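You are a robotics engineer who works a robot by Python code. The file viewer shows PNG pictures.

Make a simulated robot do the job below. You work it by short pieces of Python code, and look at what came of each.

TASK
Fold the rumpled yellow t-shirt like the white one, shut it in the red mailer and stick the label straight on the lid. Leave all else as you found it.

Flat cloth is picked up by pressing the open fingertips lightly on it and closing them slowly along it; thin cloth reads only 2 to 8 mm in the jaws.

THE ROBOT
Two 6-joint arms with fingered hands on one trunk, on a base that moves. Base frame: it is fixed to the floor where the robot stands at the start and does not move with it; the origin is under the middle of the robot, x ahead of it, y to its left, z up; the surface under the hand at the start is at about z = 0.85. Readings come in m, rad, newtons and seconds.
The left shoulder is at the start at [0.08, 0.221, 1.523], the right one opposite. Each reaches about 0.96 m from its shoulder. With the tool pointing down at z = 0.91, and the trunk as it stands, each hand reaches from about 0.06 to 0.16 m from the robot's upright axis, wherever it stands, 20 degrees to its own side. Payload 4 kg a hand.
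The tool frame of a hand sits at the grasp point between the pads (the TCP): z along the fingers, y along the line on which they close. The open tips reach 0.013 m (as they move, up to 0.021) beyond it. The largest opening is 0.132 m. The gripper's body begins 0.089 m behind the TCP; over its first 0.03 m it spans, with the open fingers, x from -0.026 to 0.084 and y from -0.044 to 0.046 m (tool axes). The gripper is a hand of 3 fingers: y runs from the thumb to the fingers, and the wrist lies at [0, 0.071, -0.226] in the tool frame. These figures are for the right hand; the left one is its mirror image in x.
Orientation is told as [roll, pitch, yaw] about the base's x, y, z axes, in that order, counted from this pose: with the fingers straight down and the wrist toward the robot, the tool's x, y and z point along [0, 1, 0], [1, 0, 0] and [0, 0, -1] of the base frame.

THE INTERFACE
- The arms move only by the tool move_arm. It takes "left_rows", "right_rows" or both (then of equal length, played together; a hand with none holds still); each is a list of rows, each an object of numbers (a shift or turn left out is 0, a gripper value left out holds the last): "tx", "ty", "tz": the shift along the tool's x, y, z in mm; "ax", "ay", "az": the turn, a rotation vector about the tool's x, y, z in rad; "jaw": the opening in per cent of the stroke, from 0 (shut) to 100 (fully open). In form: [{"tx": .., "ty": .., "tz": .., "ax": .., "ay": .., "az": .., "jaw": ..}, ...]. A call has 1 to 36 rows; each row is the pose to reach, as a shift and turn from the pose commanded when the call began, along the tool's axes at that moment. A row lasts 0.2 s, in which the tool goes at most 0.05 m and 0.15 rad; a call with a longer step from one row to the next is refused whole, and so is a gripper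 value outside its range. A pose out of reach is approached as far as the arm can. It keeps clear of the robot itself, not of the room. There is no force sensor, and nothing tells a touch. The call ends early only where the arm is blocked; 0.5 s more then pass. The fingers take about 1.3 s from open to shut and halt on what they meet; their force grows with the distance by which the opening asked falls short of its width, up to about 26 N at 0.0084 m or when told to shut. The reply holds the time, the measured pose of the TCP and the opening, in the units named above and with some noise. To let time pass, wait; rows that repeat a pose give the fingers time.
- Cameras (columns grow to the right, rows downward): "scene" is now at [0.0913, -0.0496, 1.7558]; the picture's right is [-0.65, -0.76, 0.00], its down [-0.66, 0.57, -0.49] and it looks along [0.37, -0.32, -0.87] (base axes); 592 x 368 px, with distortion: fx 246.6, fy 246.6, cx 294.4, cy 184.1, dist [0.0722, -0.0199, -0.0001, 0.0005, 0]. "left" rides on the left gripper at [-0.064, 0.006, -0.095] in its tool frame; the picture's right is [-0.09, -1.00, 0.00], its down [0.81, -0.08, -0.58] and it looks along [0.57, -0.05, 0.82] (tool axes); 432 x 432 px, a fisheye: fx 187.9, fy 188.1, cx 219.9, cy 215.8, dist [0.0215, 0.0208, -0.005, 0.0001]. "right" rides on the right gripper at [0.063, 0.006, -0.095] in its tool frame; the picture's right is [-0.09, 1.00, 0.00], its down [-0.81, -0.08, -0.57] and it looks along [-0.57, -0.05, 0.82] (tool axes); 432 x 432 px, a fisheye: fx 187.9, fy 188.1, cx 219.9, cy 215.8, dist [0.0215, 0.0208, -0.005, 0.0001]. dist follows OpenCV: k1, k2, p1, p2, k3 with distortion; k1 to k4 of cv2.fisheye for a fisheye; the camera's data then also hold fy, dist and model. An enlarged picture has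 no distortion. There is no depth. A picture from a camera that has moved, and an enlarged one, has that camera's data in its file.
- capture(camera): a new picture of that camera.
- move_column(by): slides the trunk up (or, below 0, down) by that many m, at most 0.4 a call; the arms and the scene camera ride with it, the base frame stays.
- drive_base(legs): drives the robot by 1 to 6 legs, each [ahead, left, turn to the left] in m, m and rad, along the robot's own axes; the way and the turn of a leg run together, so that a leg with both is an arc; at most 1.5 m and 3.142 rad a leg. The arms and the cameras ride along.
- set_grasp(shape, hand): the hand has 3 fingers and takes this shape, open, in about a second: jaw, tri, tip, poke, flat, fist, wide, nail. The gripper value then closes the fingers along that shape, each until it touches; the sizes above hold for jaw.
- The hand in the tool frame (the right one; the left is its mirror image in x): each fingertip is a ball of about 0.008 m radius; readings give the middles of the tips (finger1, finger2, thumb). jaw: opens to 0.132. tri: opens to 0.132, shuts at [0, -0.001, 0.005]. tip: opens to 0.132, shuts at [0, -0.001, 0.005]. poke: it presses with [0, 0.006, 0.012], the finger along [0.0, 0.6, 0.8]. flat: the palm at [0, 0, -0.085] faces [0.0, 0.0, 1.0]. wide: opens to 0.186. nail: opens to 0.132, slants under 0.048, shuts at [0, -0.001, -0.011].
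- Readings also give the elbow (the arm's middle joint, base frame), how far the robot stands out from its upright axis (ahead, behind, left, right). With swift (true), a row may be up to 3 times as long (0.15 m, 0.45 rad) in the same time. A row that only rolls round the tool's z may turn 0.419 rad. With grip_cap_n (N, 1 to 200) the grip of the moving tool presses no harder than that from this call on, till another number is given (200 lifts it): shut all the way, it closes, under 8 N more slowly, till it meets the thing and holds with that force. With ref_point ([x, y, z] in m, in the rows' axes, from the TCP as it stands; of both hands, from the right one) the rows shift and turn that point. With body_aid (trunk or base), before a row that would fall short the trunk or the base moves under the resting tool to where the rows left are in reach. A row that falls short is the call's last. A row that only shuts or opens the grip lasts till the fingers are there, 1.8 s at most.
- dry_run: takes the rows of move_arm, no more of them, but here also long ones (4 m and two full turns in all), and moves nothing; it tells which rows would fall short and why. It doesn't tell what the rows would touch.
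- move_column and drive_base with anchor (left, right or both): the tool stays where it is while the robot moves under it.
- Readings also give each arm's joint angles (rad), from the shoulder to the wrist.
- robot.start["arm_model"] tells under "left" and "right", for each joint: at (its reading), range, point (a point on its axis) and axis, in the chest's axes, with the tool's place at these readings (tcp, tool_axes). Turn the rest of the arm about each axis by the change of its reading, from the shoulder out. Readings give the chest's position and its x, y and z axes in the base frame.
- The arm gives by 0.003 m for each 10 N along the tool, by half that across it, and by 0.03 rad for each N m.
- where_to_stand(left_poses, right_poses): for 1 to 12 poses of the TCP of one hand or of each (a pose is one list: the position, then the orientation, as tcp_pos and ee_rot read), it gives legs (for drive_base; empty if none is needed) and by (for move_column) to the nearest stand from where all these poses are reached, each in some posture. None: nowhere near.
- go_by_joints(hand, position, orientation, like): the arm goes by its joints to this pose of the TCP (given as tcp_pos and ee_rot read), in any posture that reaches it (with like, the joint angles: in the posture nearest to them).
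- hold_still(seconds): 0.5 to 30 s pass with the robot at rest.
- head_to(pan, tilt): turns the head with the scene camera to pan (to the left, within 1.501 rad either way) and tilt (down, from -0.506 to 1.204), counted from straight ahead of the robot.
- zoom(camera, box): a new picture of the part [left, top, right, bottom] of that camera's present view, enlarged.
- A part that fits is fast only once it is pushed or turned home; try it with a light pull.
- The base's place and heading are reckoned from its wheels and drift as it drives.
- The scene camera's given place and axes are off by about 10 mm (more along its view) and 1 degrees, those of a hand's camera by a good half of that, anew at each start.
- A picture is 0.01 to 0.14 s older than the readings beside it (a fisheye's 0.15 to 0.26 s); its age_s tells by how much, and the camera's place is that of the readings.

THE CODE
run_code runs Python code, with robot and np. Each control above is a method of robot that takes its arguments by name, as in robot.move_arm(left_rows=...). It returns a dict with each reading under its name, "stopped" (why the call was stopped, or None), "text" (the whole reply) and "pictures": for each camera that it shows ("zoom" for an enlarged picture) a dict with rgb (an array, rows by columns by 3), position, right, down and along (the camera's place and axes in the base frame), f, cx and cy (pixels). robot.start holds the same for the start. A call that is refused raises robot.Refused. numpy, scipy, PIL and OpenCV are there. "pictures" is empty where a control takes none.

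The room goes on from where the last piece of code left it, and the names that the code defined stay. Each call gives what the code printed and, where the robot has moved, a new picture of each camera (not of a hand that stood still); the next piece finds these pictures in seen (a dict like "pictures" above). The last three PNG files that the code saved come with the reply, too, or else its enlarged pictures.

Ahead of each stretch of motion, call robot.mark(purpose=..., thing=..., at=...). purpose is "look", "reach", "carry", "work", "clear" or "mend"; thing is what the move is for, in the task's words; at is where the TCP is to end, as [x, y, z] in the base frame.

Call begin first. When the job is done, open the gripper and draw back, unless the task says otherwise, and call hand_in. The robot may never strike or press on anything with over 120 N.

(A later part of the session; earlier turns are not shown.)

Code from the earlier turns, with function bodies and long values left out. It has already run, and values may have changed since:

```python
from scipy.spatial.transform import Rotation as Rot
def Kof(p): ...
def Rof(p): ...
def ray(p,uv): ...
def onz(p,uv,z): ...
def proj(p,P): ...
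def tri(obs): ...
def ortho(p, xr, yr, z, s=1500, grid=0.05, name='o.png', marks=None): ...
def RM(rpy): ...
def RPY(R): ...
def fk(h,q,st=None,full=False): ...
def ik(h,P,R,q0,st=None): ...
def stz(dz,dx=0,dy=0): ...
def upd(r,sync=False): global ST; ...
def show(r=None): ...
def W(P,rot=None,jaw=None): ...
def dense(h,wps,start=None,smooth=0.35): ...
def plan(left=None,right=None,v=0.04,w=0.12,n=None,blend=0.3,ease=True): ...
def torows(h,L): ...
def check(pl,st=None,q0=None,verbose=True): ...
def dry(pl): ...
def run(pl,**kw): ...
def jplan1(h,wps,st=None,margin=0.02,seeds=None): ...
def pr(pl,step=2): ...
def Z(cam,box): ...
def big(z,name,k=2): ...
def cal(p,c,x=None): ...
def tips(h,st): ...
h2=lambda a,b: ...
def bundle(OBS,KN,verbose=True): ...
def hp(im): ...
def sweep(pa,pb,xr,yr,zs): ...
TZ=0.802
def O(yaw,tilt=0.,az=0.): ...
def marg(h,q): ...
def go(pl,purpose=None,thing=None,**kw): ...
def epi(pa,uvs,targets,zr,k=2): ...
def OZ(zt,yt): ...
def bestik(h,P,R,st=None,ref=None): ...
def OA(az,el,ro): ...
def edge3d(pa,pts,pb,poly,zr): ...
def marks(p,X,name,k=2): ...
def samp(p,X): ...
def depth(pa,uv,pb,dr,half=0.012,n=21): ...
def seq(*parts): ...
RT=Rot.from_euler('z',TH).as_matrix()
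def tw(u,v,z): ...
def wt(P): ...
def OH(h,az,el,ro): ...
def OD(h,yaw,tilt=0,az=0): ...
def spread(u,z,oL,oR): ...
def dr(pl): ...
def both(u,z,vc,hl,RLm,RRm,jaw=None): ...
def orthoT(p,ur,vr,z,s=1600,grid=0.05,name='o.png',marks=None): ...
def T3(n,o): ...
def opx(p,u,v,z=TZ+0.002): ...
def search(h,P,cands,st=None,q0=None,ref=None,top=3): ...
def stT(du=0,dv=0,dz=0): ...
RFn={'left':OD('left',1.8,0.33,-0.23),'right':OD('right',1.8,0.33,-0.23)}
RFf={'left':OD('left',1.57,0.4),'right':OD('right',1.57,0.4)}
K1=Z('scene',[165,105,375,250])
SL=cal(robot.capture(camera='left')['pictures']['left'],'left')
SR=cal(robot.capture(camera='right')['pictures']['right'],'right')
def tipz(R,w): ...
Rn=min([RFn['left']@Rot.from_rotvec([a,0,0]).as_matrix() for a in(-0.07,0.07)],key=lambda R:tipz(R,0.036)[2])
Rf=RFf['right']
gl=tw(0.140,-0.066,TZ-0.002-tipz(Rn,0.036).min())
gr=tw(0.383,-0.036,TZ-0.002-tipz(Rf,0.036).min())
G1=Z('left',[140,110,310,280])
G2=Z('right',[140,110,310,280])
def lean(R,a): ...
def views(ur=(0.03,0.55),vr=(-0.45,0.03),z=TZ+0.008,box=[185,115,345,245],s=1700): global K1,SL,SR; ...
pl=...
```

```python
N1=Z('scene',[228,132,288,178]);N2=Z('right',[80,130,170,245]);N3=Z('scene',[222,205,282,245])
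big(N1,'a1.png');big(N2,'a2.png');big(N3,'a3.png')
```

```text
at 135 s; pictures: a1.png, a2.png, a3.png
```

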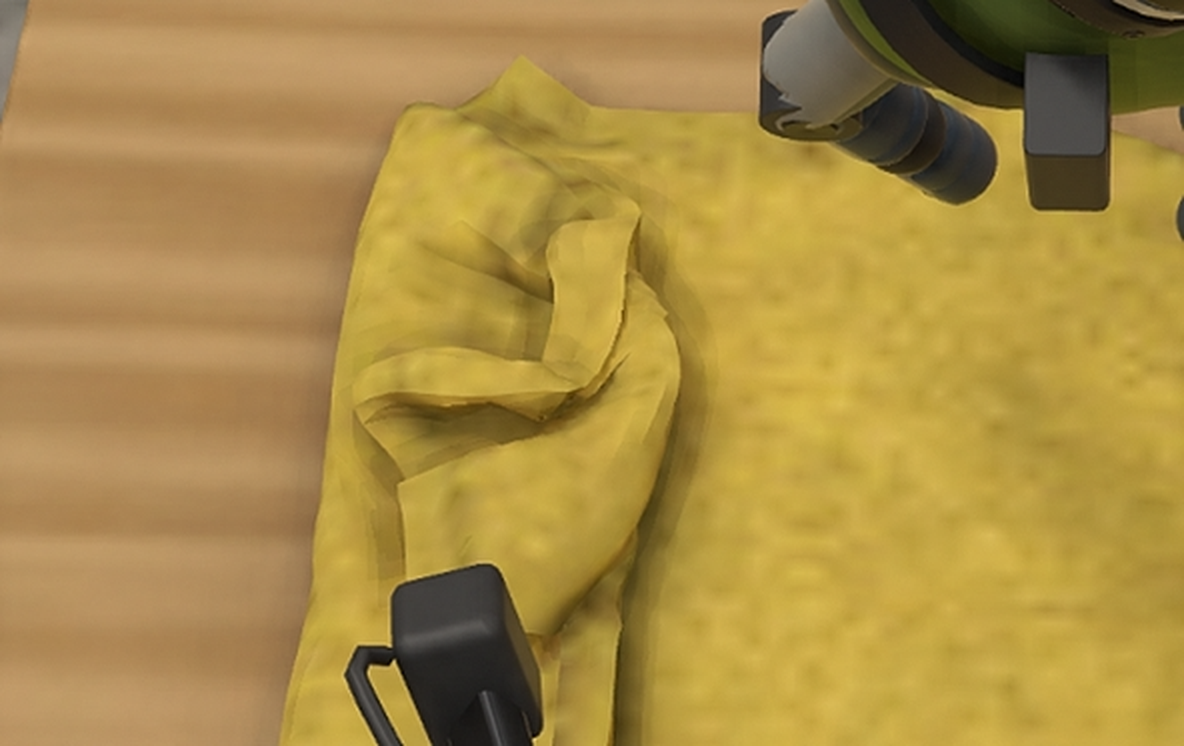

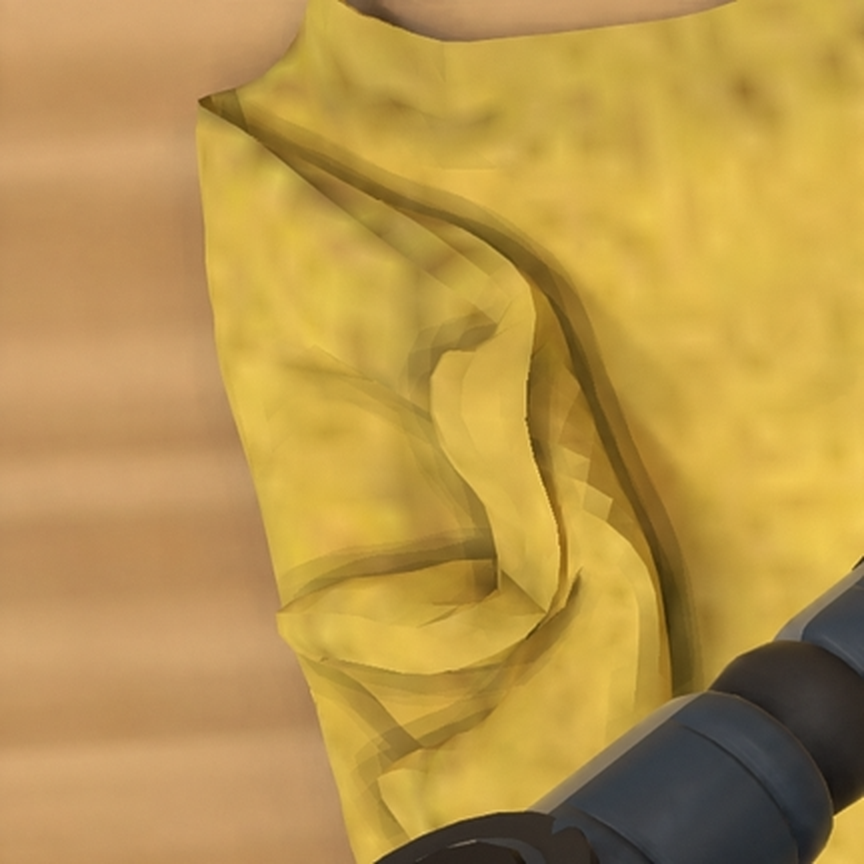

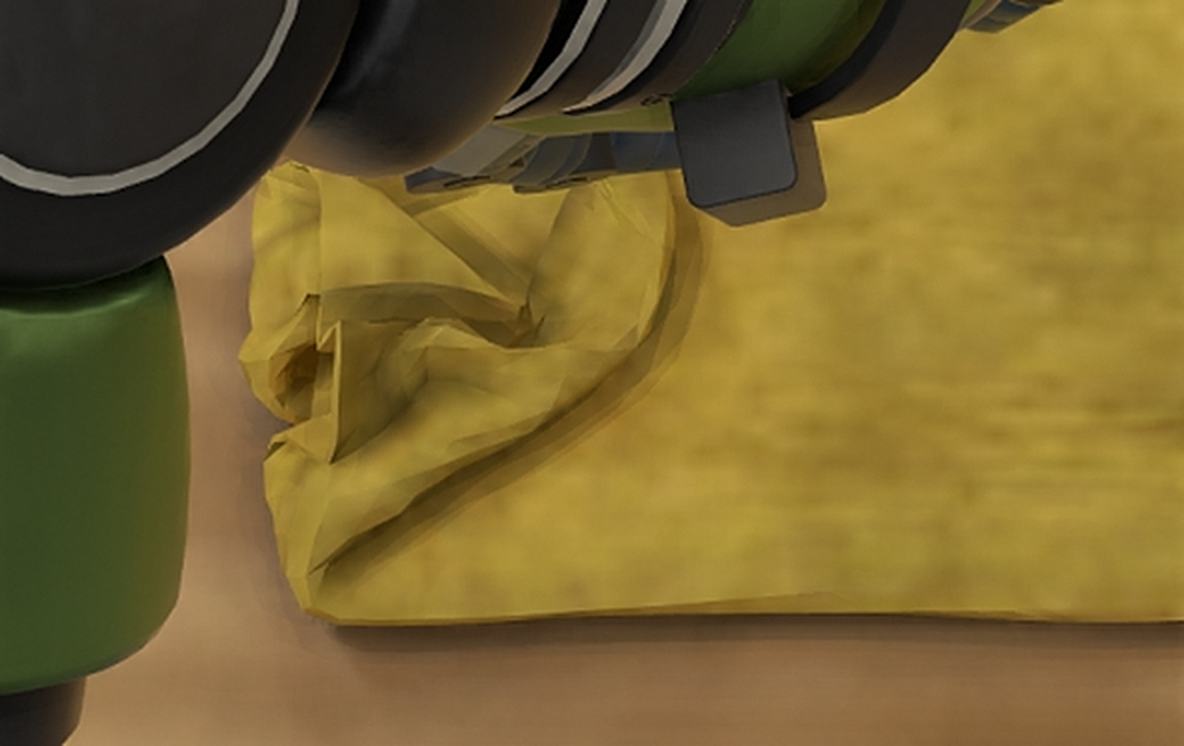

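```python
N4=Z('left',[95,150,175,230]);big(N4,'a1.png')
n1,n2,n3,n4=cal(N1,'scene'),cal(N2,'right'),cal(N3,'scene'),cal(N4,'left')
T3('tip',[(n1,h2(356,410)),(n2,h2(278,615))]);T3('open',[(n1,h2(400,485)),(n2,h2(380,775))]);T3('bend',[(n1,h2(585,390)),(n2,h2(546,612))]);T3('top',[(n1,h2(552,235)),(n2,h2(440,355))]);T3('corner',[(n1,h2(410,104)),(n2,h2(200,101))])
epi(n3,[h2(290,163),h2(240,355),h2(318,297),h2(335,325)],[(n4,'a2.png')],np.arange(0.8,0.86,0.005))
```

```text
tip [ 0.3758 -0.1038  0.817 ] [0.002 0.002]
open [ 0.3463 -0.1205  0.8257] [0.0004 0.0004]
bend [ 0.3741 -0.1581  0.8244] [0.0001 0.0001]
top [ 0.4204 -0.1462  0.822 ] [0.0006 0.0006]
corner [ 0.468  -0.1064  0.8131] [0.0008 0.0008]
at 135 s; pictures: a1.png, a2.png
```

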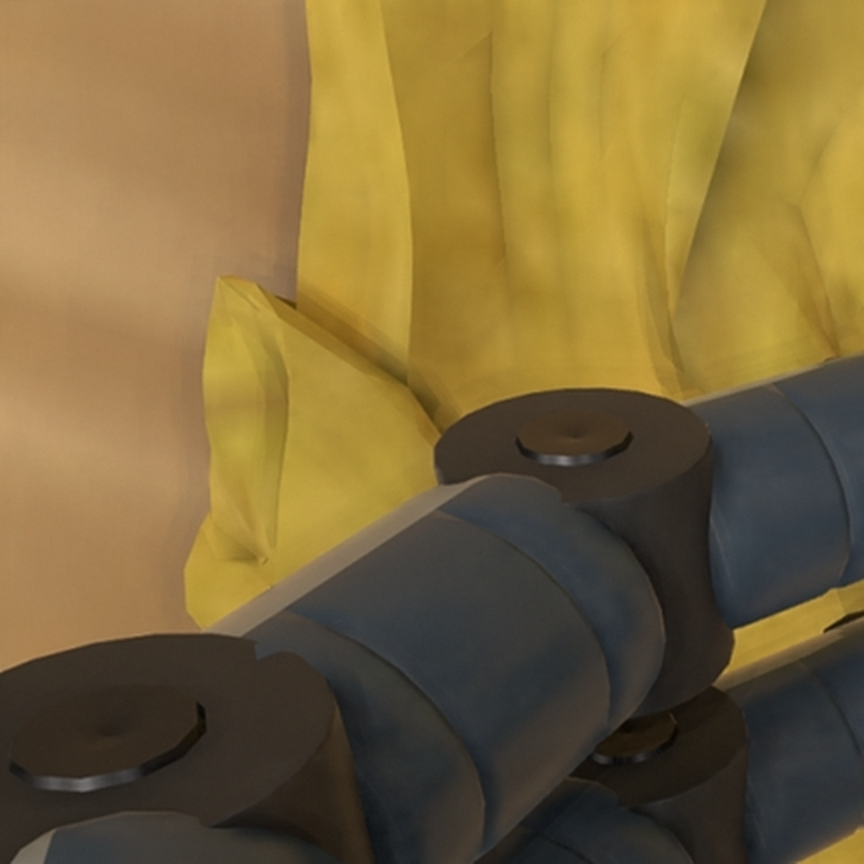

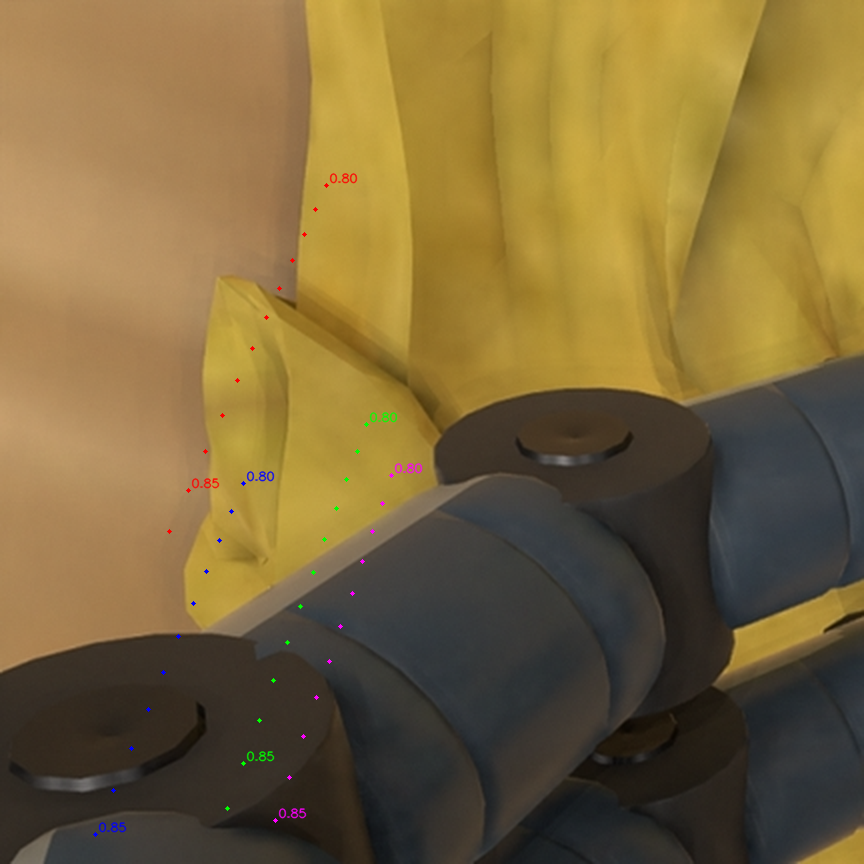

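```python
Rs=OD('right',2.15,0.2,0.58);Rc=OD('left',1.85,0.2,-0.28)
gr=tw(0.368,-0.119,0.8155-tipz(Rs,0.036).min());gl=tw(0.131,-0.110,0.8125-tipz(Rc,0.03).min());print(gl,gr,tipz(Rs,0.036),tipz(Rc,0.03))
pl=seq(dict(left=[W(gl+[0,0,0.03],Rc,23),W(gl)],right=[W(gr+[0,0,0.035],Rs,27),W(gr)],v=[0.035,0.012]),dict(left=[W(None,None,0)],right=[W(None,None,0)],n=5,ease=False))
r=go(pl,'reach','left sleeve and hem corner of the yellow t-shirt')
G1=Z('left',[140,110,310,280]);G2=Z('right',[140,110,310,280]);big(G1,'a1.png');big(G2,'a2.png')
```

```text
[0.4668 0.5089 0.8298] [0.7023 0.481  0.8308] [-0.0105 -0.0153 -0.0119] [-0.0173 -0.0133 -0.0094]
left rows 16 max err 0.0000 at 6 qmin [-0.18 -0.21  0.    2.28  0.58 -1.79  1.87] qmax [ 0.2  -0.18  0.    2.39  0.81 -1.56  2.04]
right rows 16 max err 0.0000 at 7 qmin [-0.64  0.48  0.    1.04  0.08 -1.46  1.94] qmax [-0.37  0.72  0.    1.6   0.5  -1.03  2.72]
t 140.9 stopped None base [0.0423, 0.3434, -0.068] chest z 1.2835
  left [0.4675, 0.511, 0.8285] [-0.171, 0.111, 1.76] w 0.0065 q [0.211, -0.215, 0.0, 2.292, 0.812, -1.754, 1.857]
  right [0.7028, 0.4814, 0.8307] [0.197, 0.001, -2.227] w 0.002 q [-0.646, 0.709, 0.0, 1.058, 0.084, -1.047, 2.714]
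at 142 s; pictures: scene, right, left, a1.png, a2.png
```

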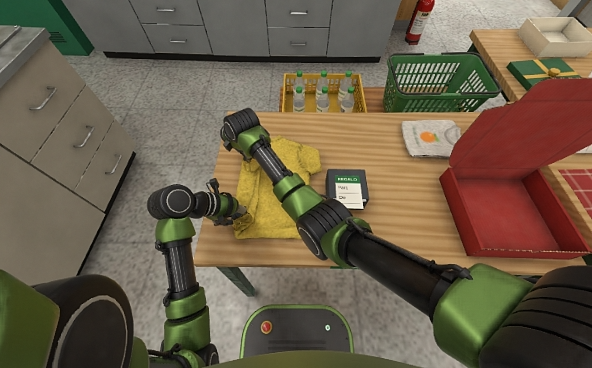

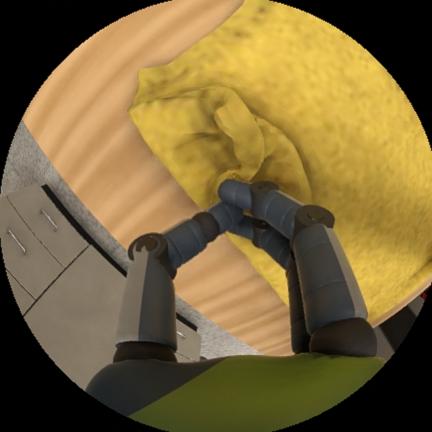

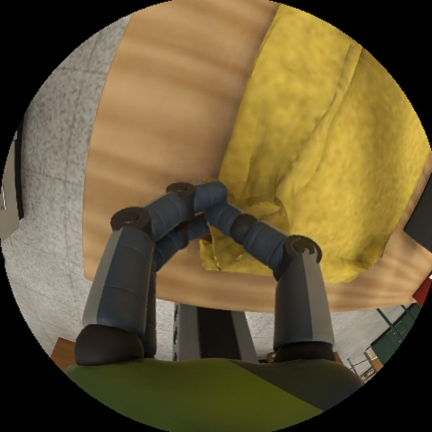

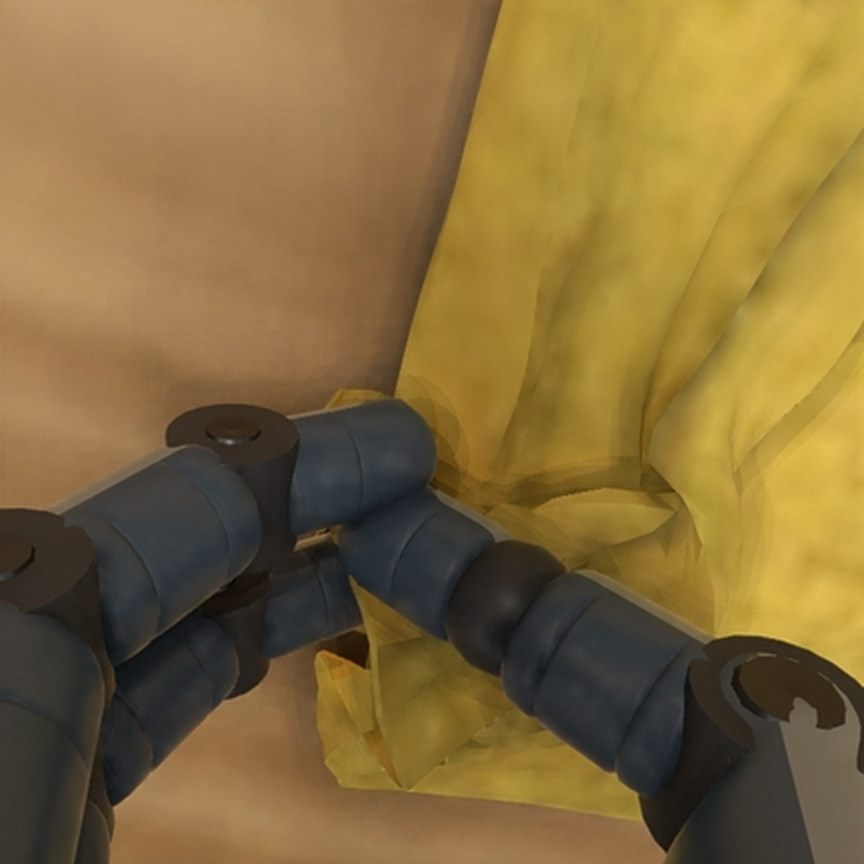

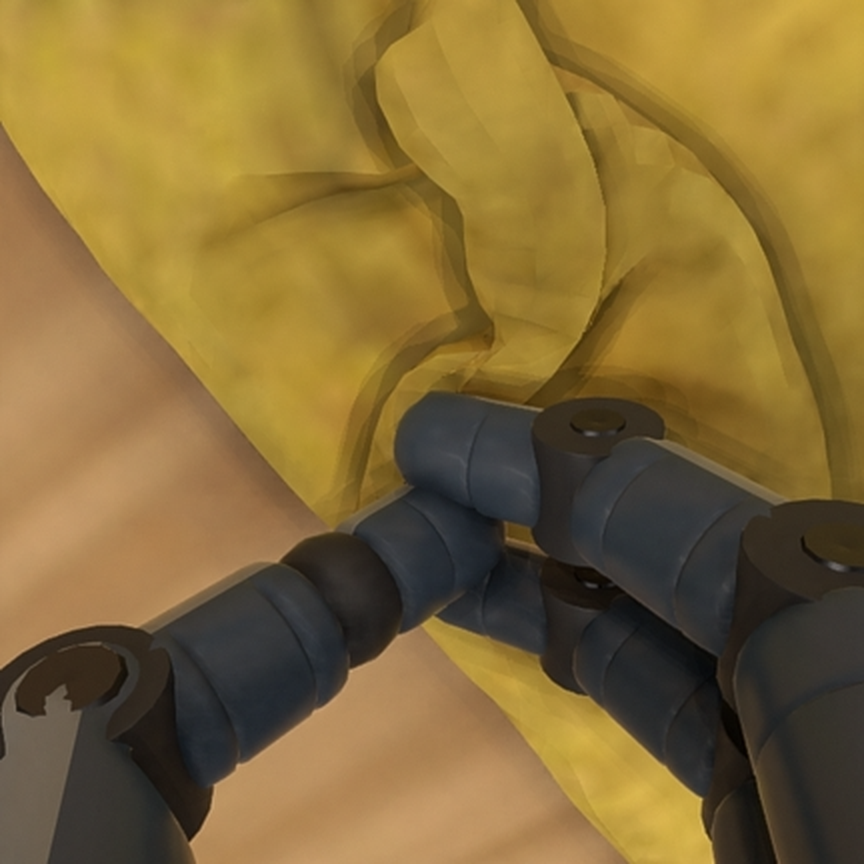

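```python
g2=tw(0.370,-0.117,gr[2]-0.0075)
pl=seq(dict(right=[W(gr+[0,0,0.006],None,27)],n=3,ease=False),dict(right=[W(g2)],n=3,ease=False),dict(right=[W(None,None,0)],n=5,ease=False))
r=go(pl,'mend','left sleeve of the yellow t-shirt')
G2=Z('right',[140,110,310,280]);big(G2,'a2.png')
```

```text
right rows 11 max err 0.0000 at 0 qmin [-0.64  0.71  0.    1.01  0.08 -1.06  2.71] qmax [-0.64  0.72  0.    1.06  0.09 -1.01  2.71]
t 145.2 stopped None base [0.0423, 0.3434, -0.068] chest z 1.2835
  left [0.4675, 0.511, 0.8286] [-0.171, 0.111, 1.76] w 0.0065 q [0.211, -0.215, 0.0, 2.292, 0.812, -1.754, 1.857]
  right [0.7053, 0.4824, 0.8238] [0.197, 0.001, -2.227] w 0.009 q [-0.646, 0.716, 0.0, 1.026, 0.084, -1.021, 2.712]
at 146 s; pictures: scene, right, a2.png
```

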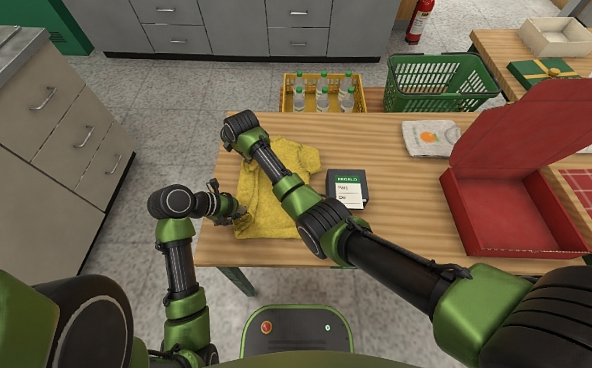

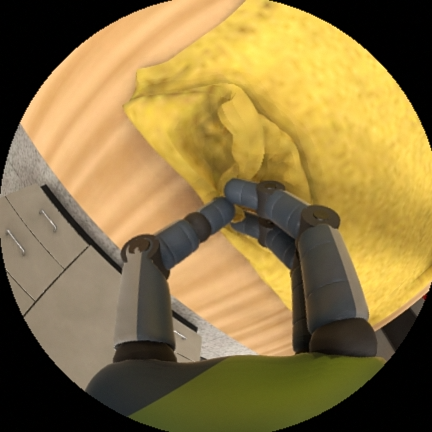

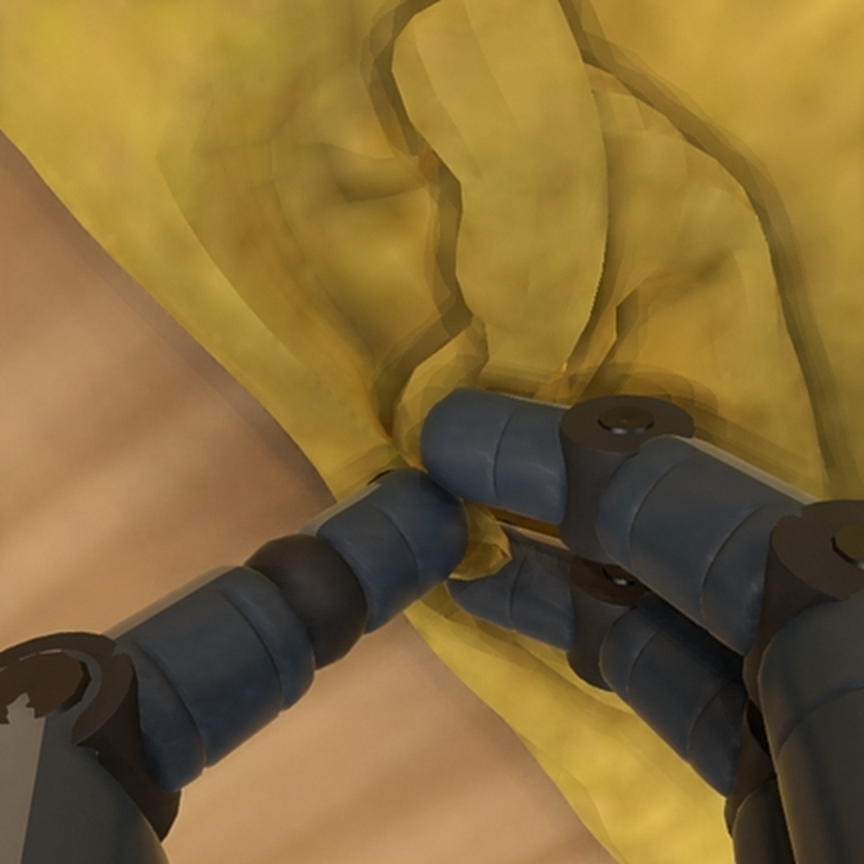

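```python
pl=plan(left=[W(tw(0.118,-0.125,0.850))],right=[W(tw(0.375,-0.142,0.858))],v=0.014)
r=go(pl,'work','draw out the left sleeve and hem corner')
G1=Z('left',[130,110,320,300]);G2=Z('right',[110,70,310,280]);big(G1,'a1.png');big(G2,'a2.png');G3=Z('scene',[205,135,325,245]);big(G3,'a3.png')
```

```text
left rows 6 max err 0.0000 at 5 qmin [ 0.15 -0.22  0.    2.29  0.79 -1.77  1.88] qmax [ 0.19 -0.21  0.    2.37  0.8  -1.75  1.95]
right rows 6 max err 0.0000 at 0 qmin [-0.64  0.7   0.    1.02  0.09 -1.14  2.68] qmax [-0.6   0.72  0.    1.15  0.11 -1.02  2.71]
t 148.0 stopped None base [0.0423, 0.3434, -0.068] chest z 1.2835
  left [0.4522, 0.4964, 0.849] [-0.173, 0.109, 1.76] w 0.0064 q [0.162, -0.234, 0.0, 2.374, 0.801, -1.768, 1.932]
  right [0.7064, 0.457, 0.8572] [0.197, 0.001, -2.227] w 0.0078 q [-0.607, 0.689, 0.0, 1.173, 0.106, -1.145, 2.683]
at 150 s; pictures: scene, right, left, a1.png, a2.png, a3.png
```

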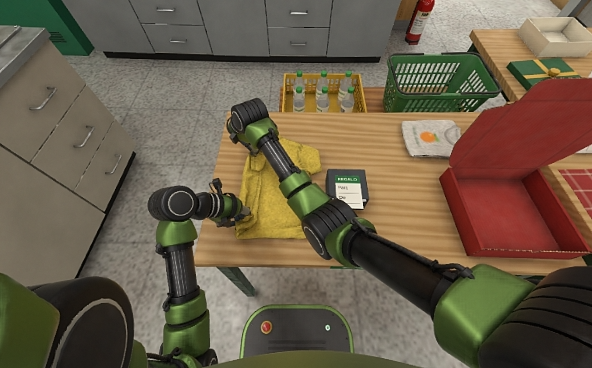

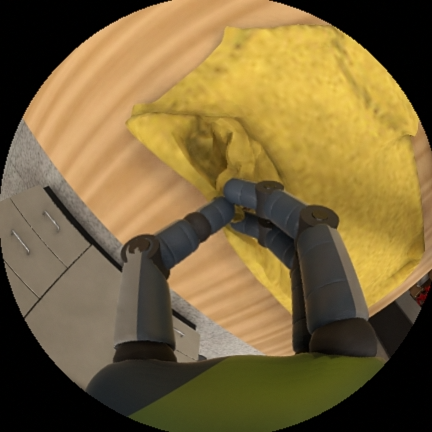

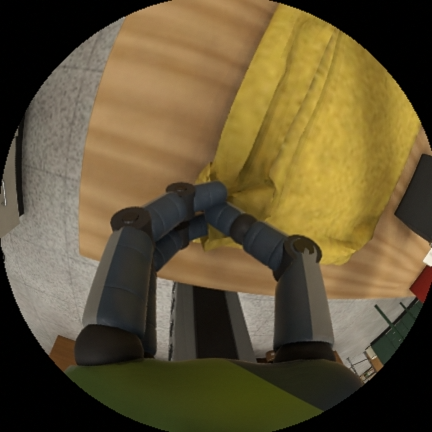

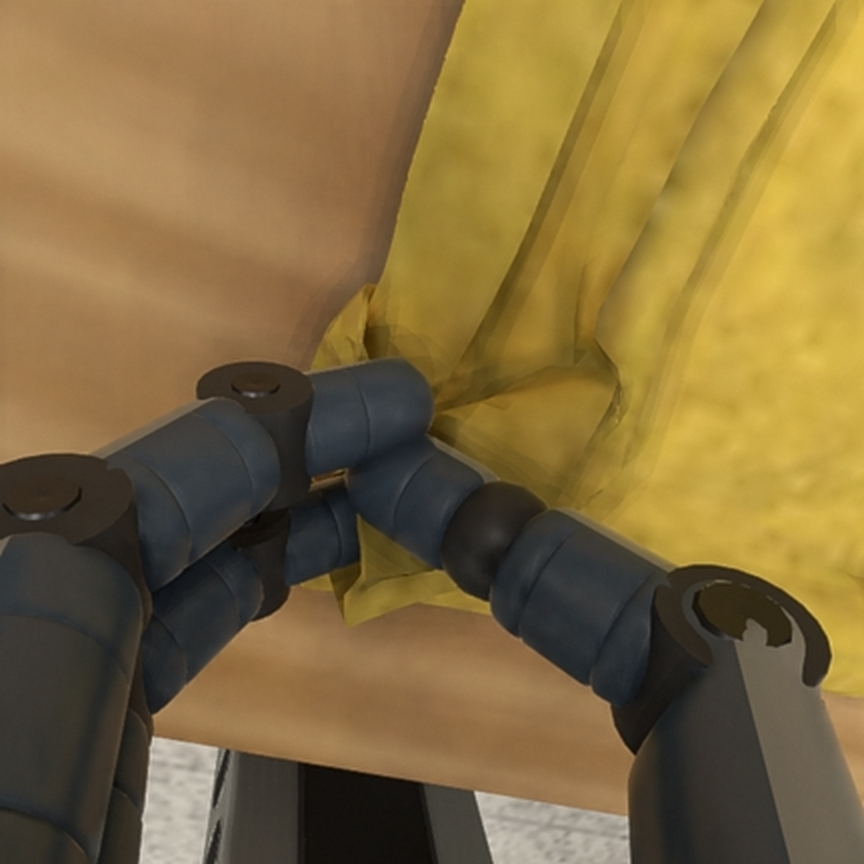

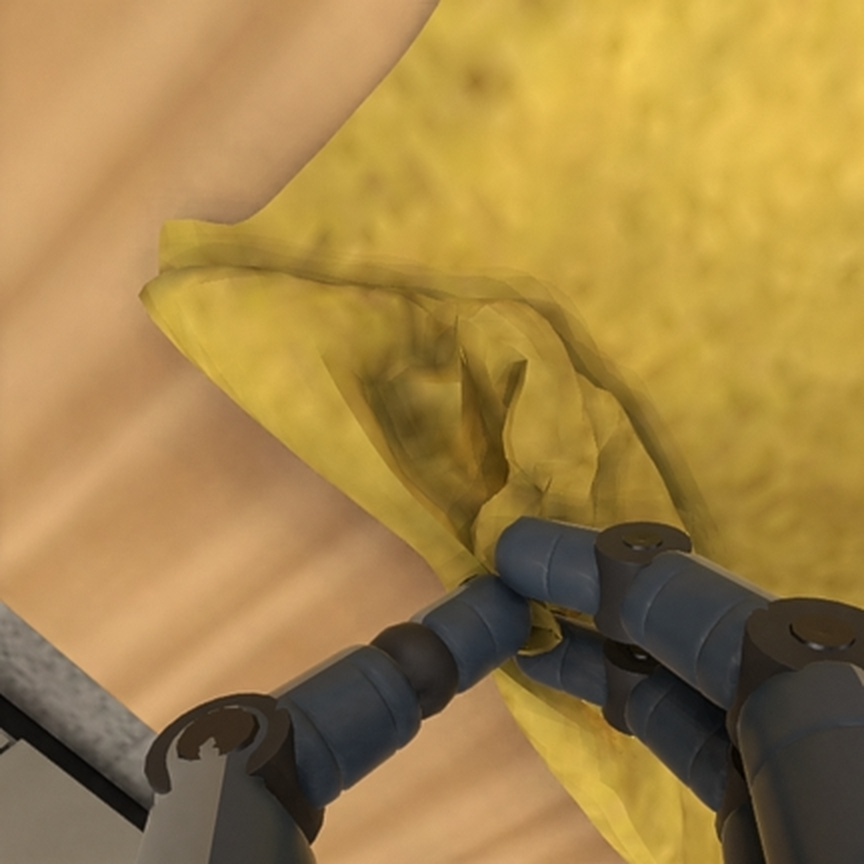

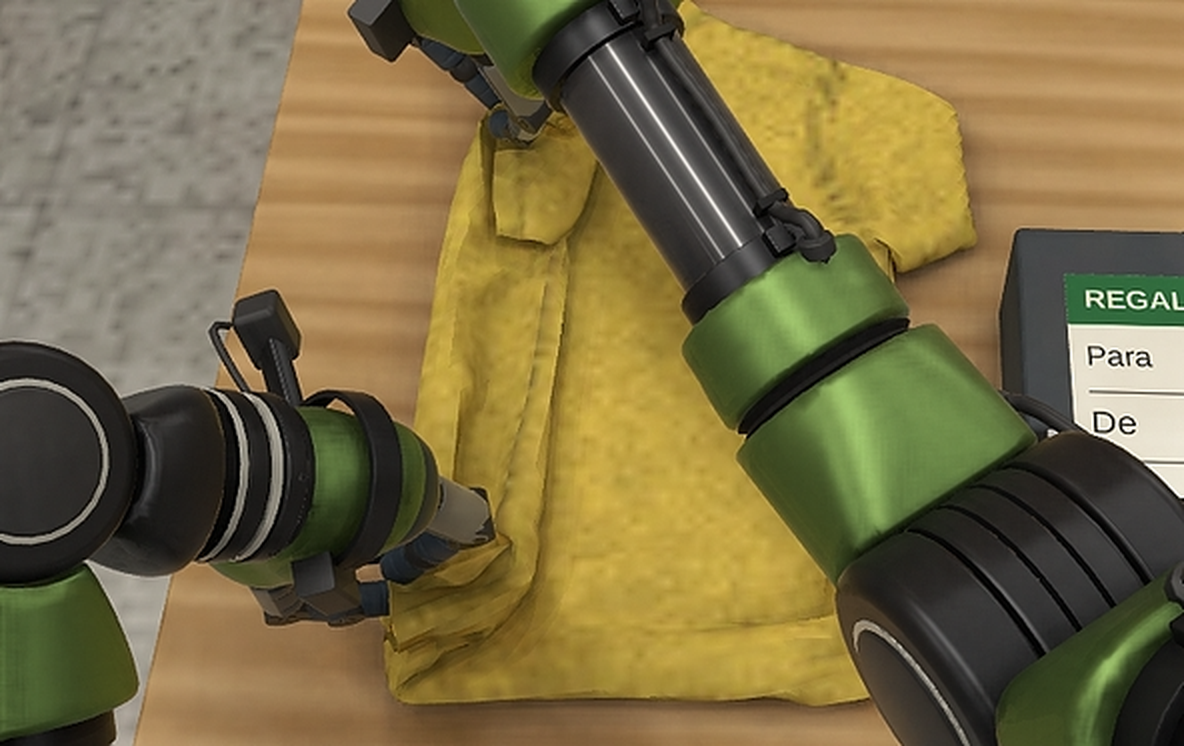

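```python
pl=seq(dict(left=[W(tw(0.131,-0.108,0.828))],right=[W(tw(0.370,-0.113,0.826))],v=0.014),dict(left=[W(None,None,20)],right=[W(None,None,22)],n=3,ease=False),
       dict(left=[W(tw(0.128,-0.115,0.855)),W(tw(0.14,-0.19,0.885),OD('left',1.8,0.35),28)],right=[W(tw(0.37,-0.122,0.86)),W(tw(0.36,-0.25,0.905),OD('right',1.75,0.35),28)],v=[0.02,0.035]))
r=go(pl,'mend','left fold of the yellow t-shirt')
views()
```

```text
left rows 17 max err 0.0000 at 9 qmin [-0.15 -0.22  0.    2.28  0.6  -1.78  1.87] qmax [ 0.2  -0.19  0.    2.44  0.81 -1.61  2.04]
right rows 17 max err 0.0000 at 2 qmin [-0.65  0.47  0.    1.    0.08 -1.42  2.13] qmax [-0.41  0.73  0.    1.65  0.45 -1.01  2.72]
t 159.2 stopped None base [0.0423, 0.3434, -0.068] chest z 1.2849
  left [0.47, 0.4299, 0.8829] [-0.343, 0.084, 1.706] w 0.0347 q [-0.134, -0.218, 0.0, 2.452, 0.613, -1.602, 2.025]
  right [0.6853, 0.3511, 0.9046] [0.342, 0.065, -1.819] w 0.0351 q [-0.41, 0.463, 0.0, 1.662, 0.452, -1.419, 2.138]
at 159 s; pictures: scene, right, left, a1.png, a2.png, a3.png
```

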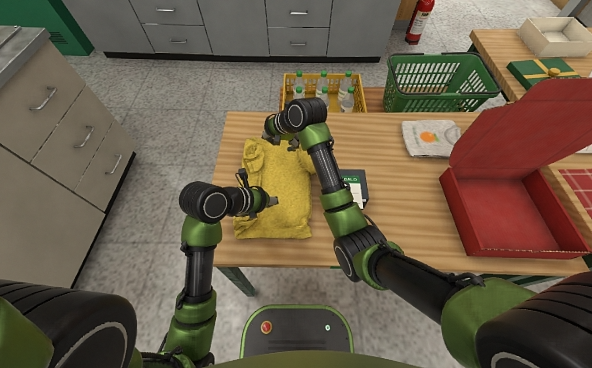

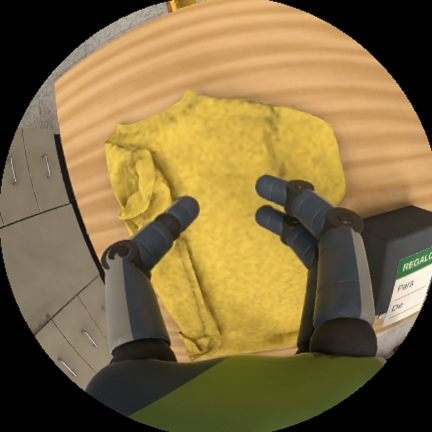

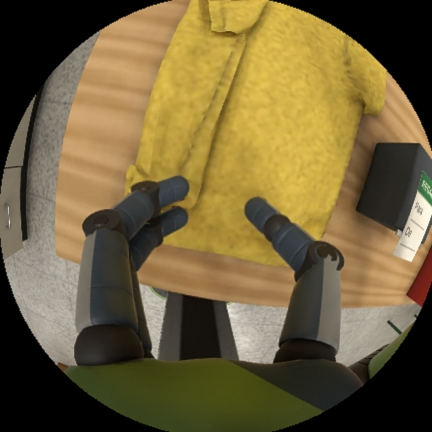

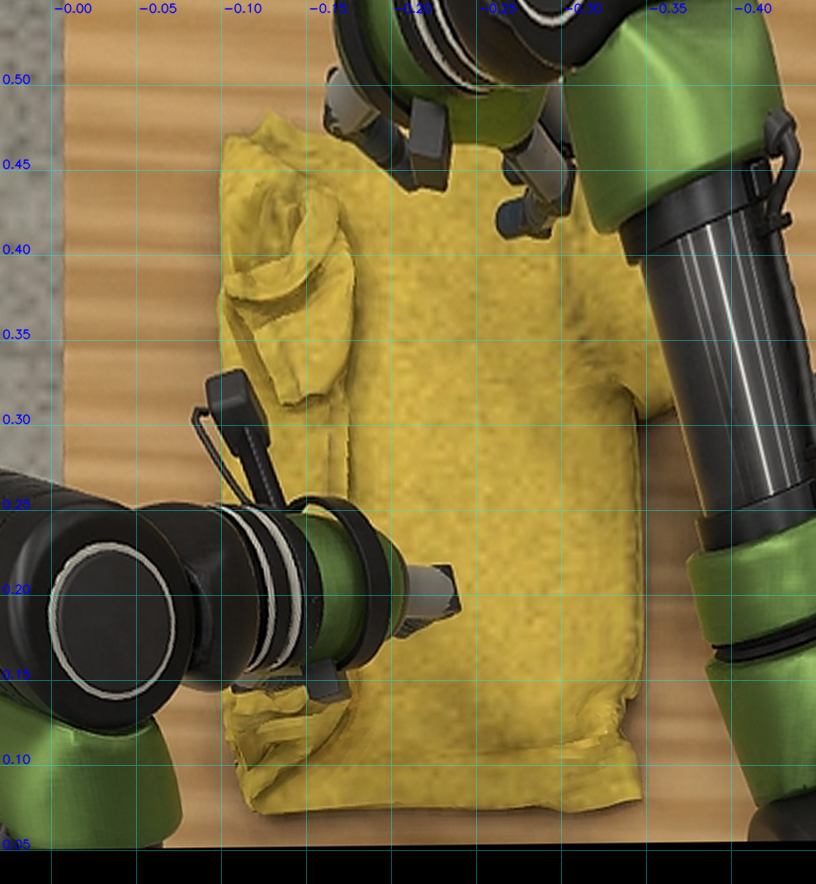

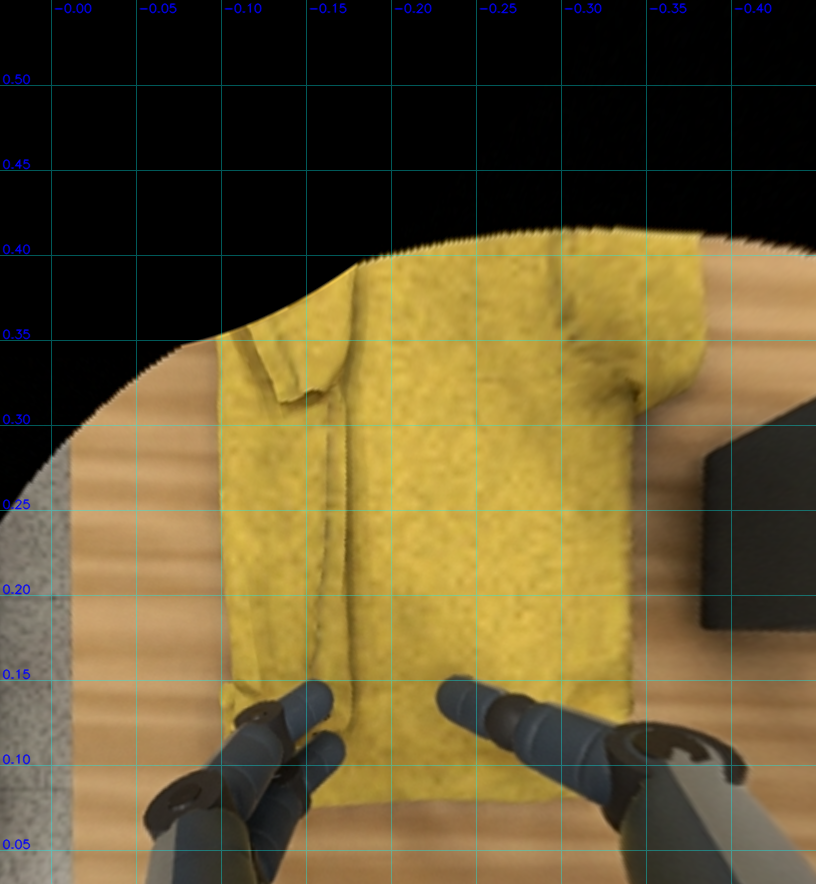

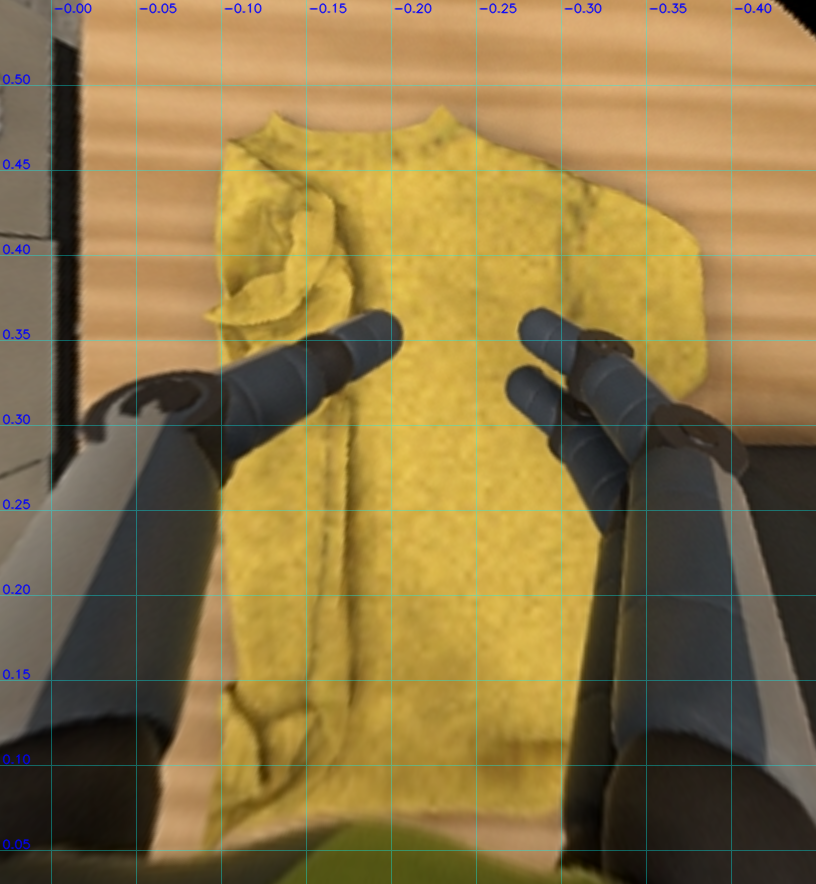

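```python
RnR=min([RFn['right']@Rot.from_rotvec([a,0,0]).as_matrix() for a in(-0.07,0.07)],key=lambda R:tipz(R,0.036)[2]);RfL=RFf['left']
pl=plan(left=[W(tw(0.22,-0.14,0.90),OD('left',1.7,0.38)),W(tw(0.34,-0.22,0.905),RfL),W(tw(0.365,-0.365,0.885),RfL,28)],
        right=[W(tw(0.27,-0.345,0.93),OD('right',1.8,0.35)),W(tw(0.13,-0.345,0.905),RFn['right']),W(tw(0.095,-0.33,0.865),RnR,28)])
r=go(pl,'reach','right side of the yellow t-shirt')
views()
```

```text
left rows 13 max err 0.0000 at 2 qmin [-0.42 -0.19  0.    1.58  0.5  -1.75  1.82] qmax [ 0.    0.47  0.    2.43  0.71 -1.43  2.02]
right rows 13 max err 0.0000 at 3 qmin [-0.54 -0.25  0.    1.69  0.36 -1.62  2.14] qmax [-0.3   0.45  0.    2.44  0.52 -1.42  2.33]
t 162.9 stopped None base [0.0423, 0.3434, -0.068] chest z 1.2843
  left [0.6797, 0.2367, 0.8844] [-0.401, 0.0, 1.489] w 0.035 q [-0.415, 0.457, 0.0, 1.606, 0.497, -1.436, 1.922]
  right [0.4143, 0.2914, 0.8663] [0.295, 0.084, -1.879] w 0.0351 q [-0.543, -0.258, 0.0, 2.433, 0.353, -1.415, 2.337]
at 163 s; pictures: scene, right, left, a1.png, a2.png, a3.png
```

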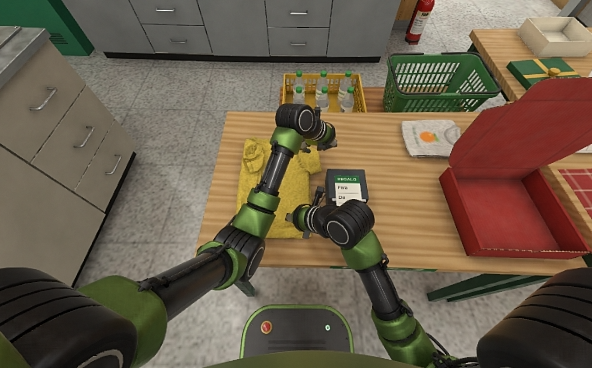

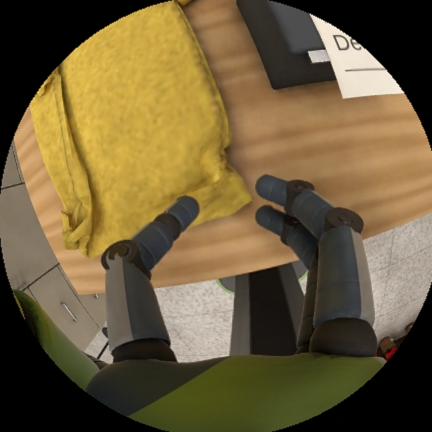

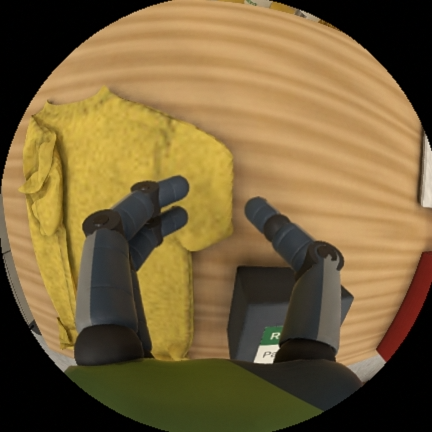

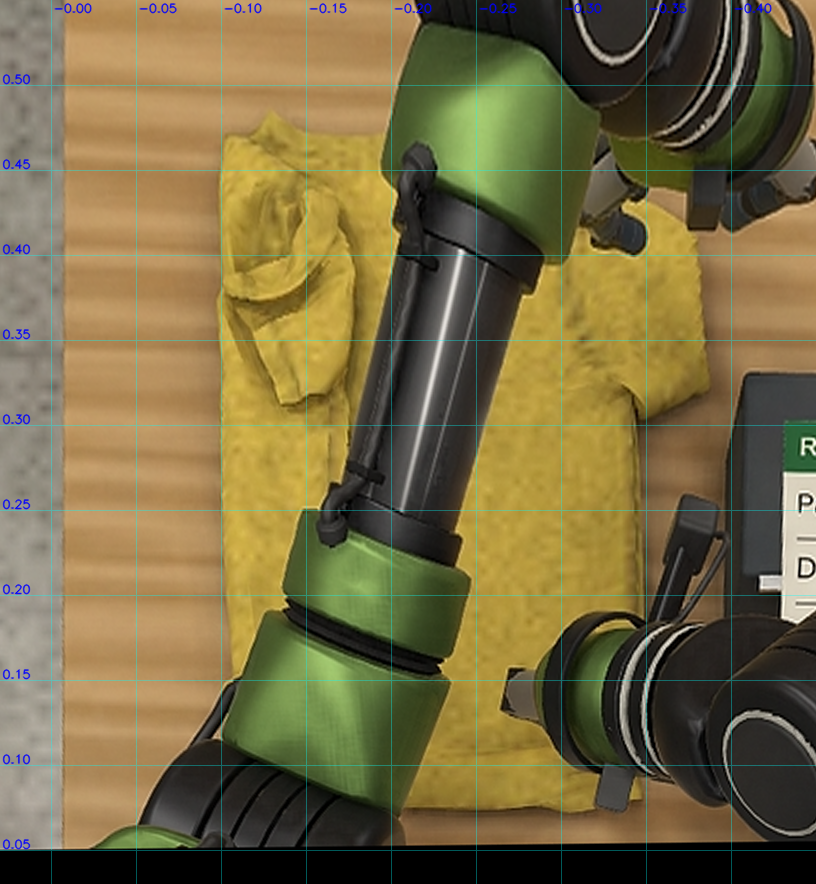

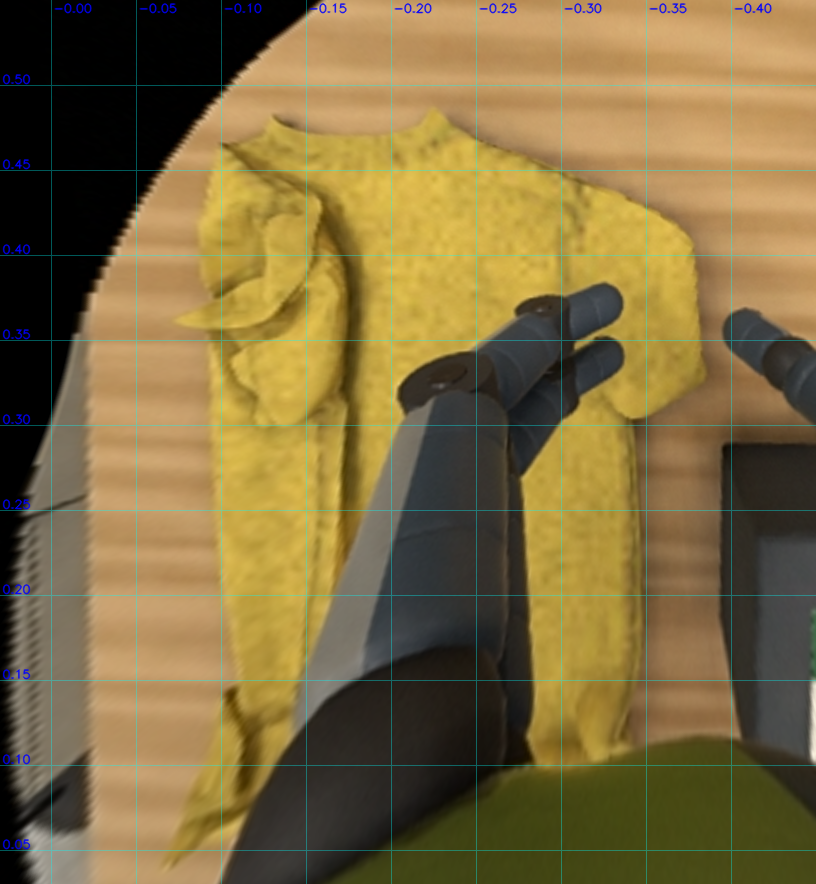

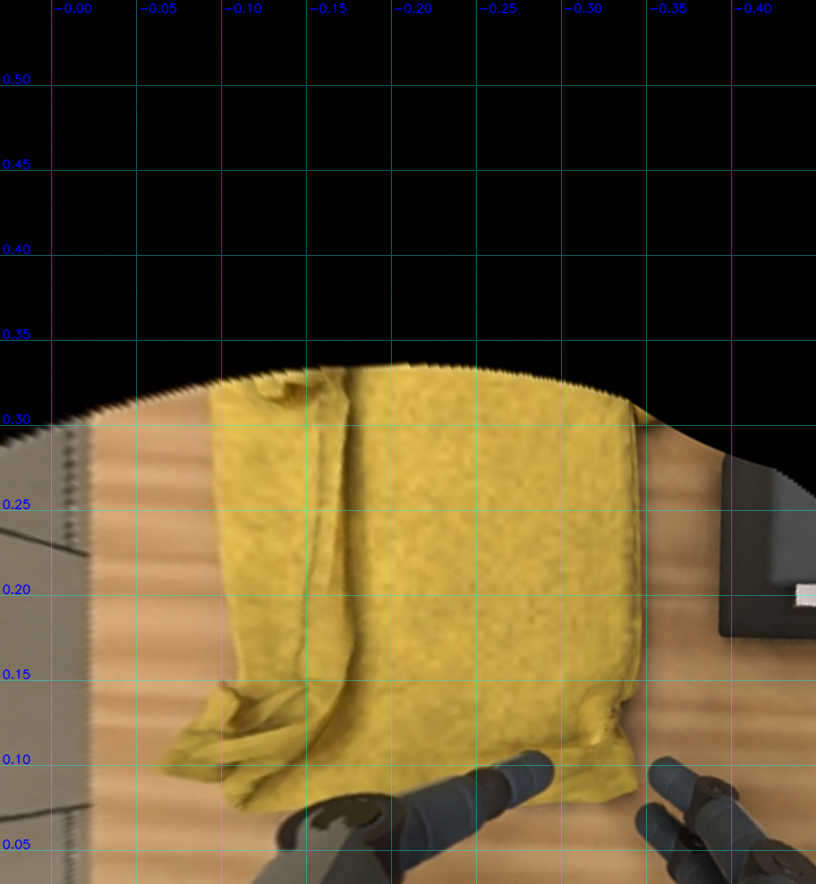

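```python
gl=tw(0.374,-0.366,TZ-0.002-tipz(RfL,0.033).min());gr=tw(0.103,-0.327,TZ-0.002-tipz(RnR,0.033).min())
pl=seq(dict(left=[W(gl+[0,0,0.02],RfL,25),W(gl)],right=[W(gr+[0,0,0.02],RnR,25),W(gr)],v=[0.025,0.01]),dict(left=[W(gl+[0,0,0.001],None,0)],right=[W(gr+[0,0,0.001],None,0)],n=7,ease=False))
r=go(pl,'reach','right side of the yellow t-shirt')
G1=Z('left',[140,110,310,280]);G2=Z('right',[140,110,310,280]);big(G1,'a1.png');big(G2,'a2.png')
```

```text
left rows 13 max err 0.0000 at 3 qmin [-0.41  0.44  0.    1.43  0.5  -1.42  1.82] qmax [-0.41  0.47  0.    1.57  0.52 -1.27  1.91]
right rows 13 max err 0.0000 at 11 qmin [-0.54 -0.28  0.    2.3   0.35 -1.41  2.27] qmax [-0.53 -0.25  0.    2.41  0.37 -1.28  2.33]
t 167.2 stopped None base [0.0423, 0.3434, -0.068] chest z 1.2843
  left [0.6884, 0.234, 0.8182] [-0.401, 0.0, 1.489] w 0.008 q [-0.41, 0.428, 0.0, 1.454, 0.518, -1.281, 1.829]
  right [0.423, 0.2953, 0.8195] [0.293, 0.083, -1.88] w 0.0083 q [-0.536, -0.291, 0.0, 2.311, 0.37, -1.274, 2.278]
at 168 s; pictures: scene, right, left, a1.png, a2.png
```

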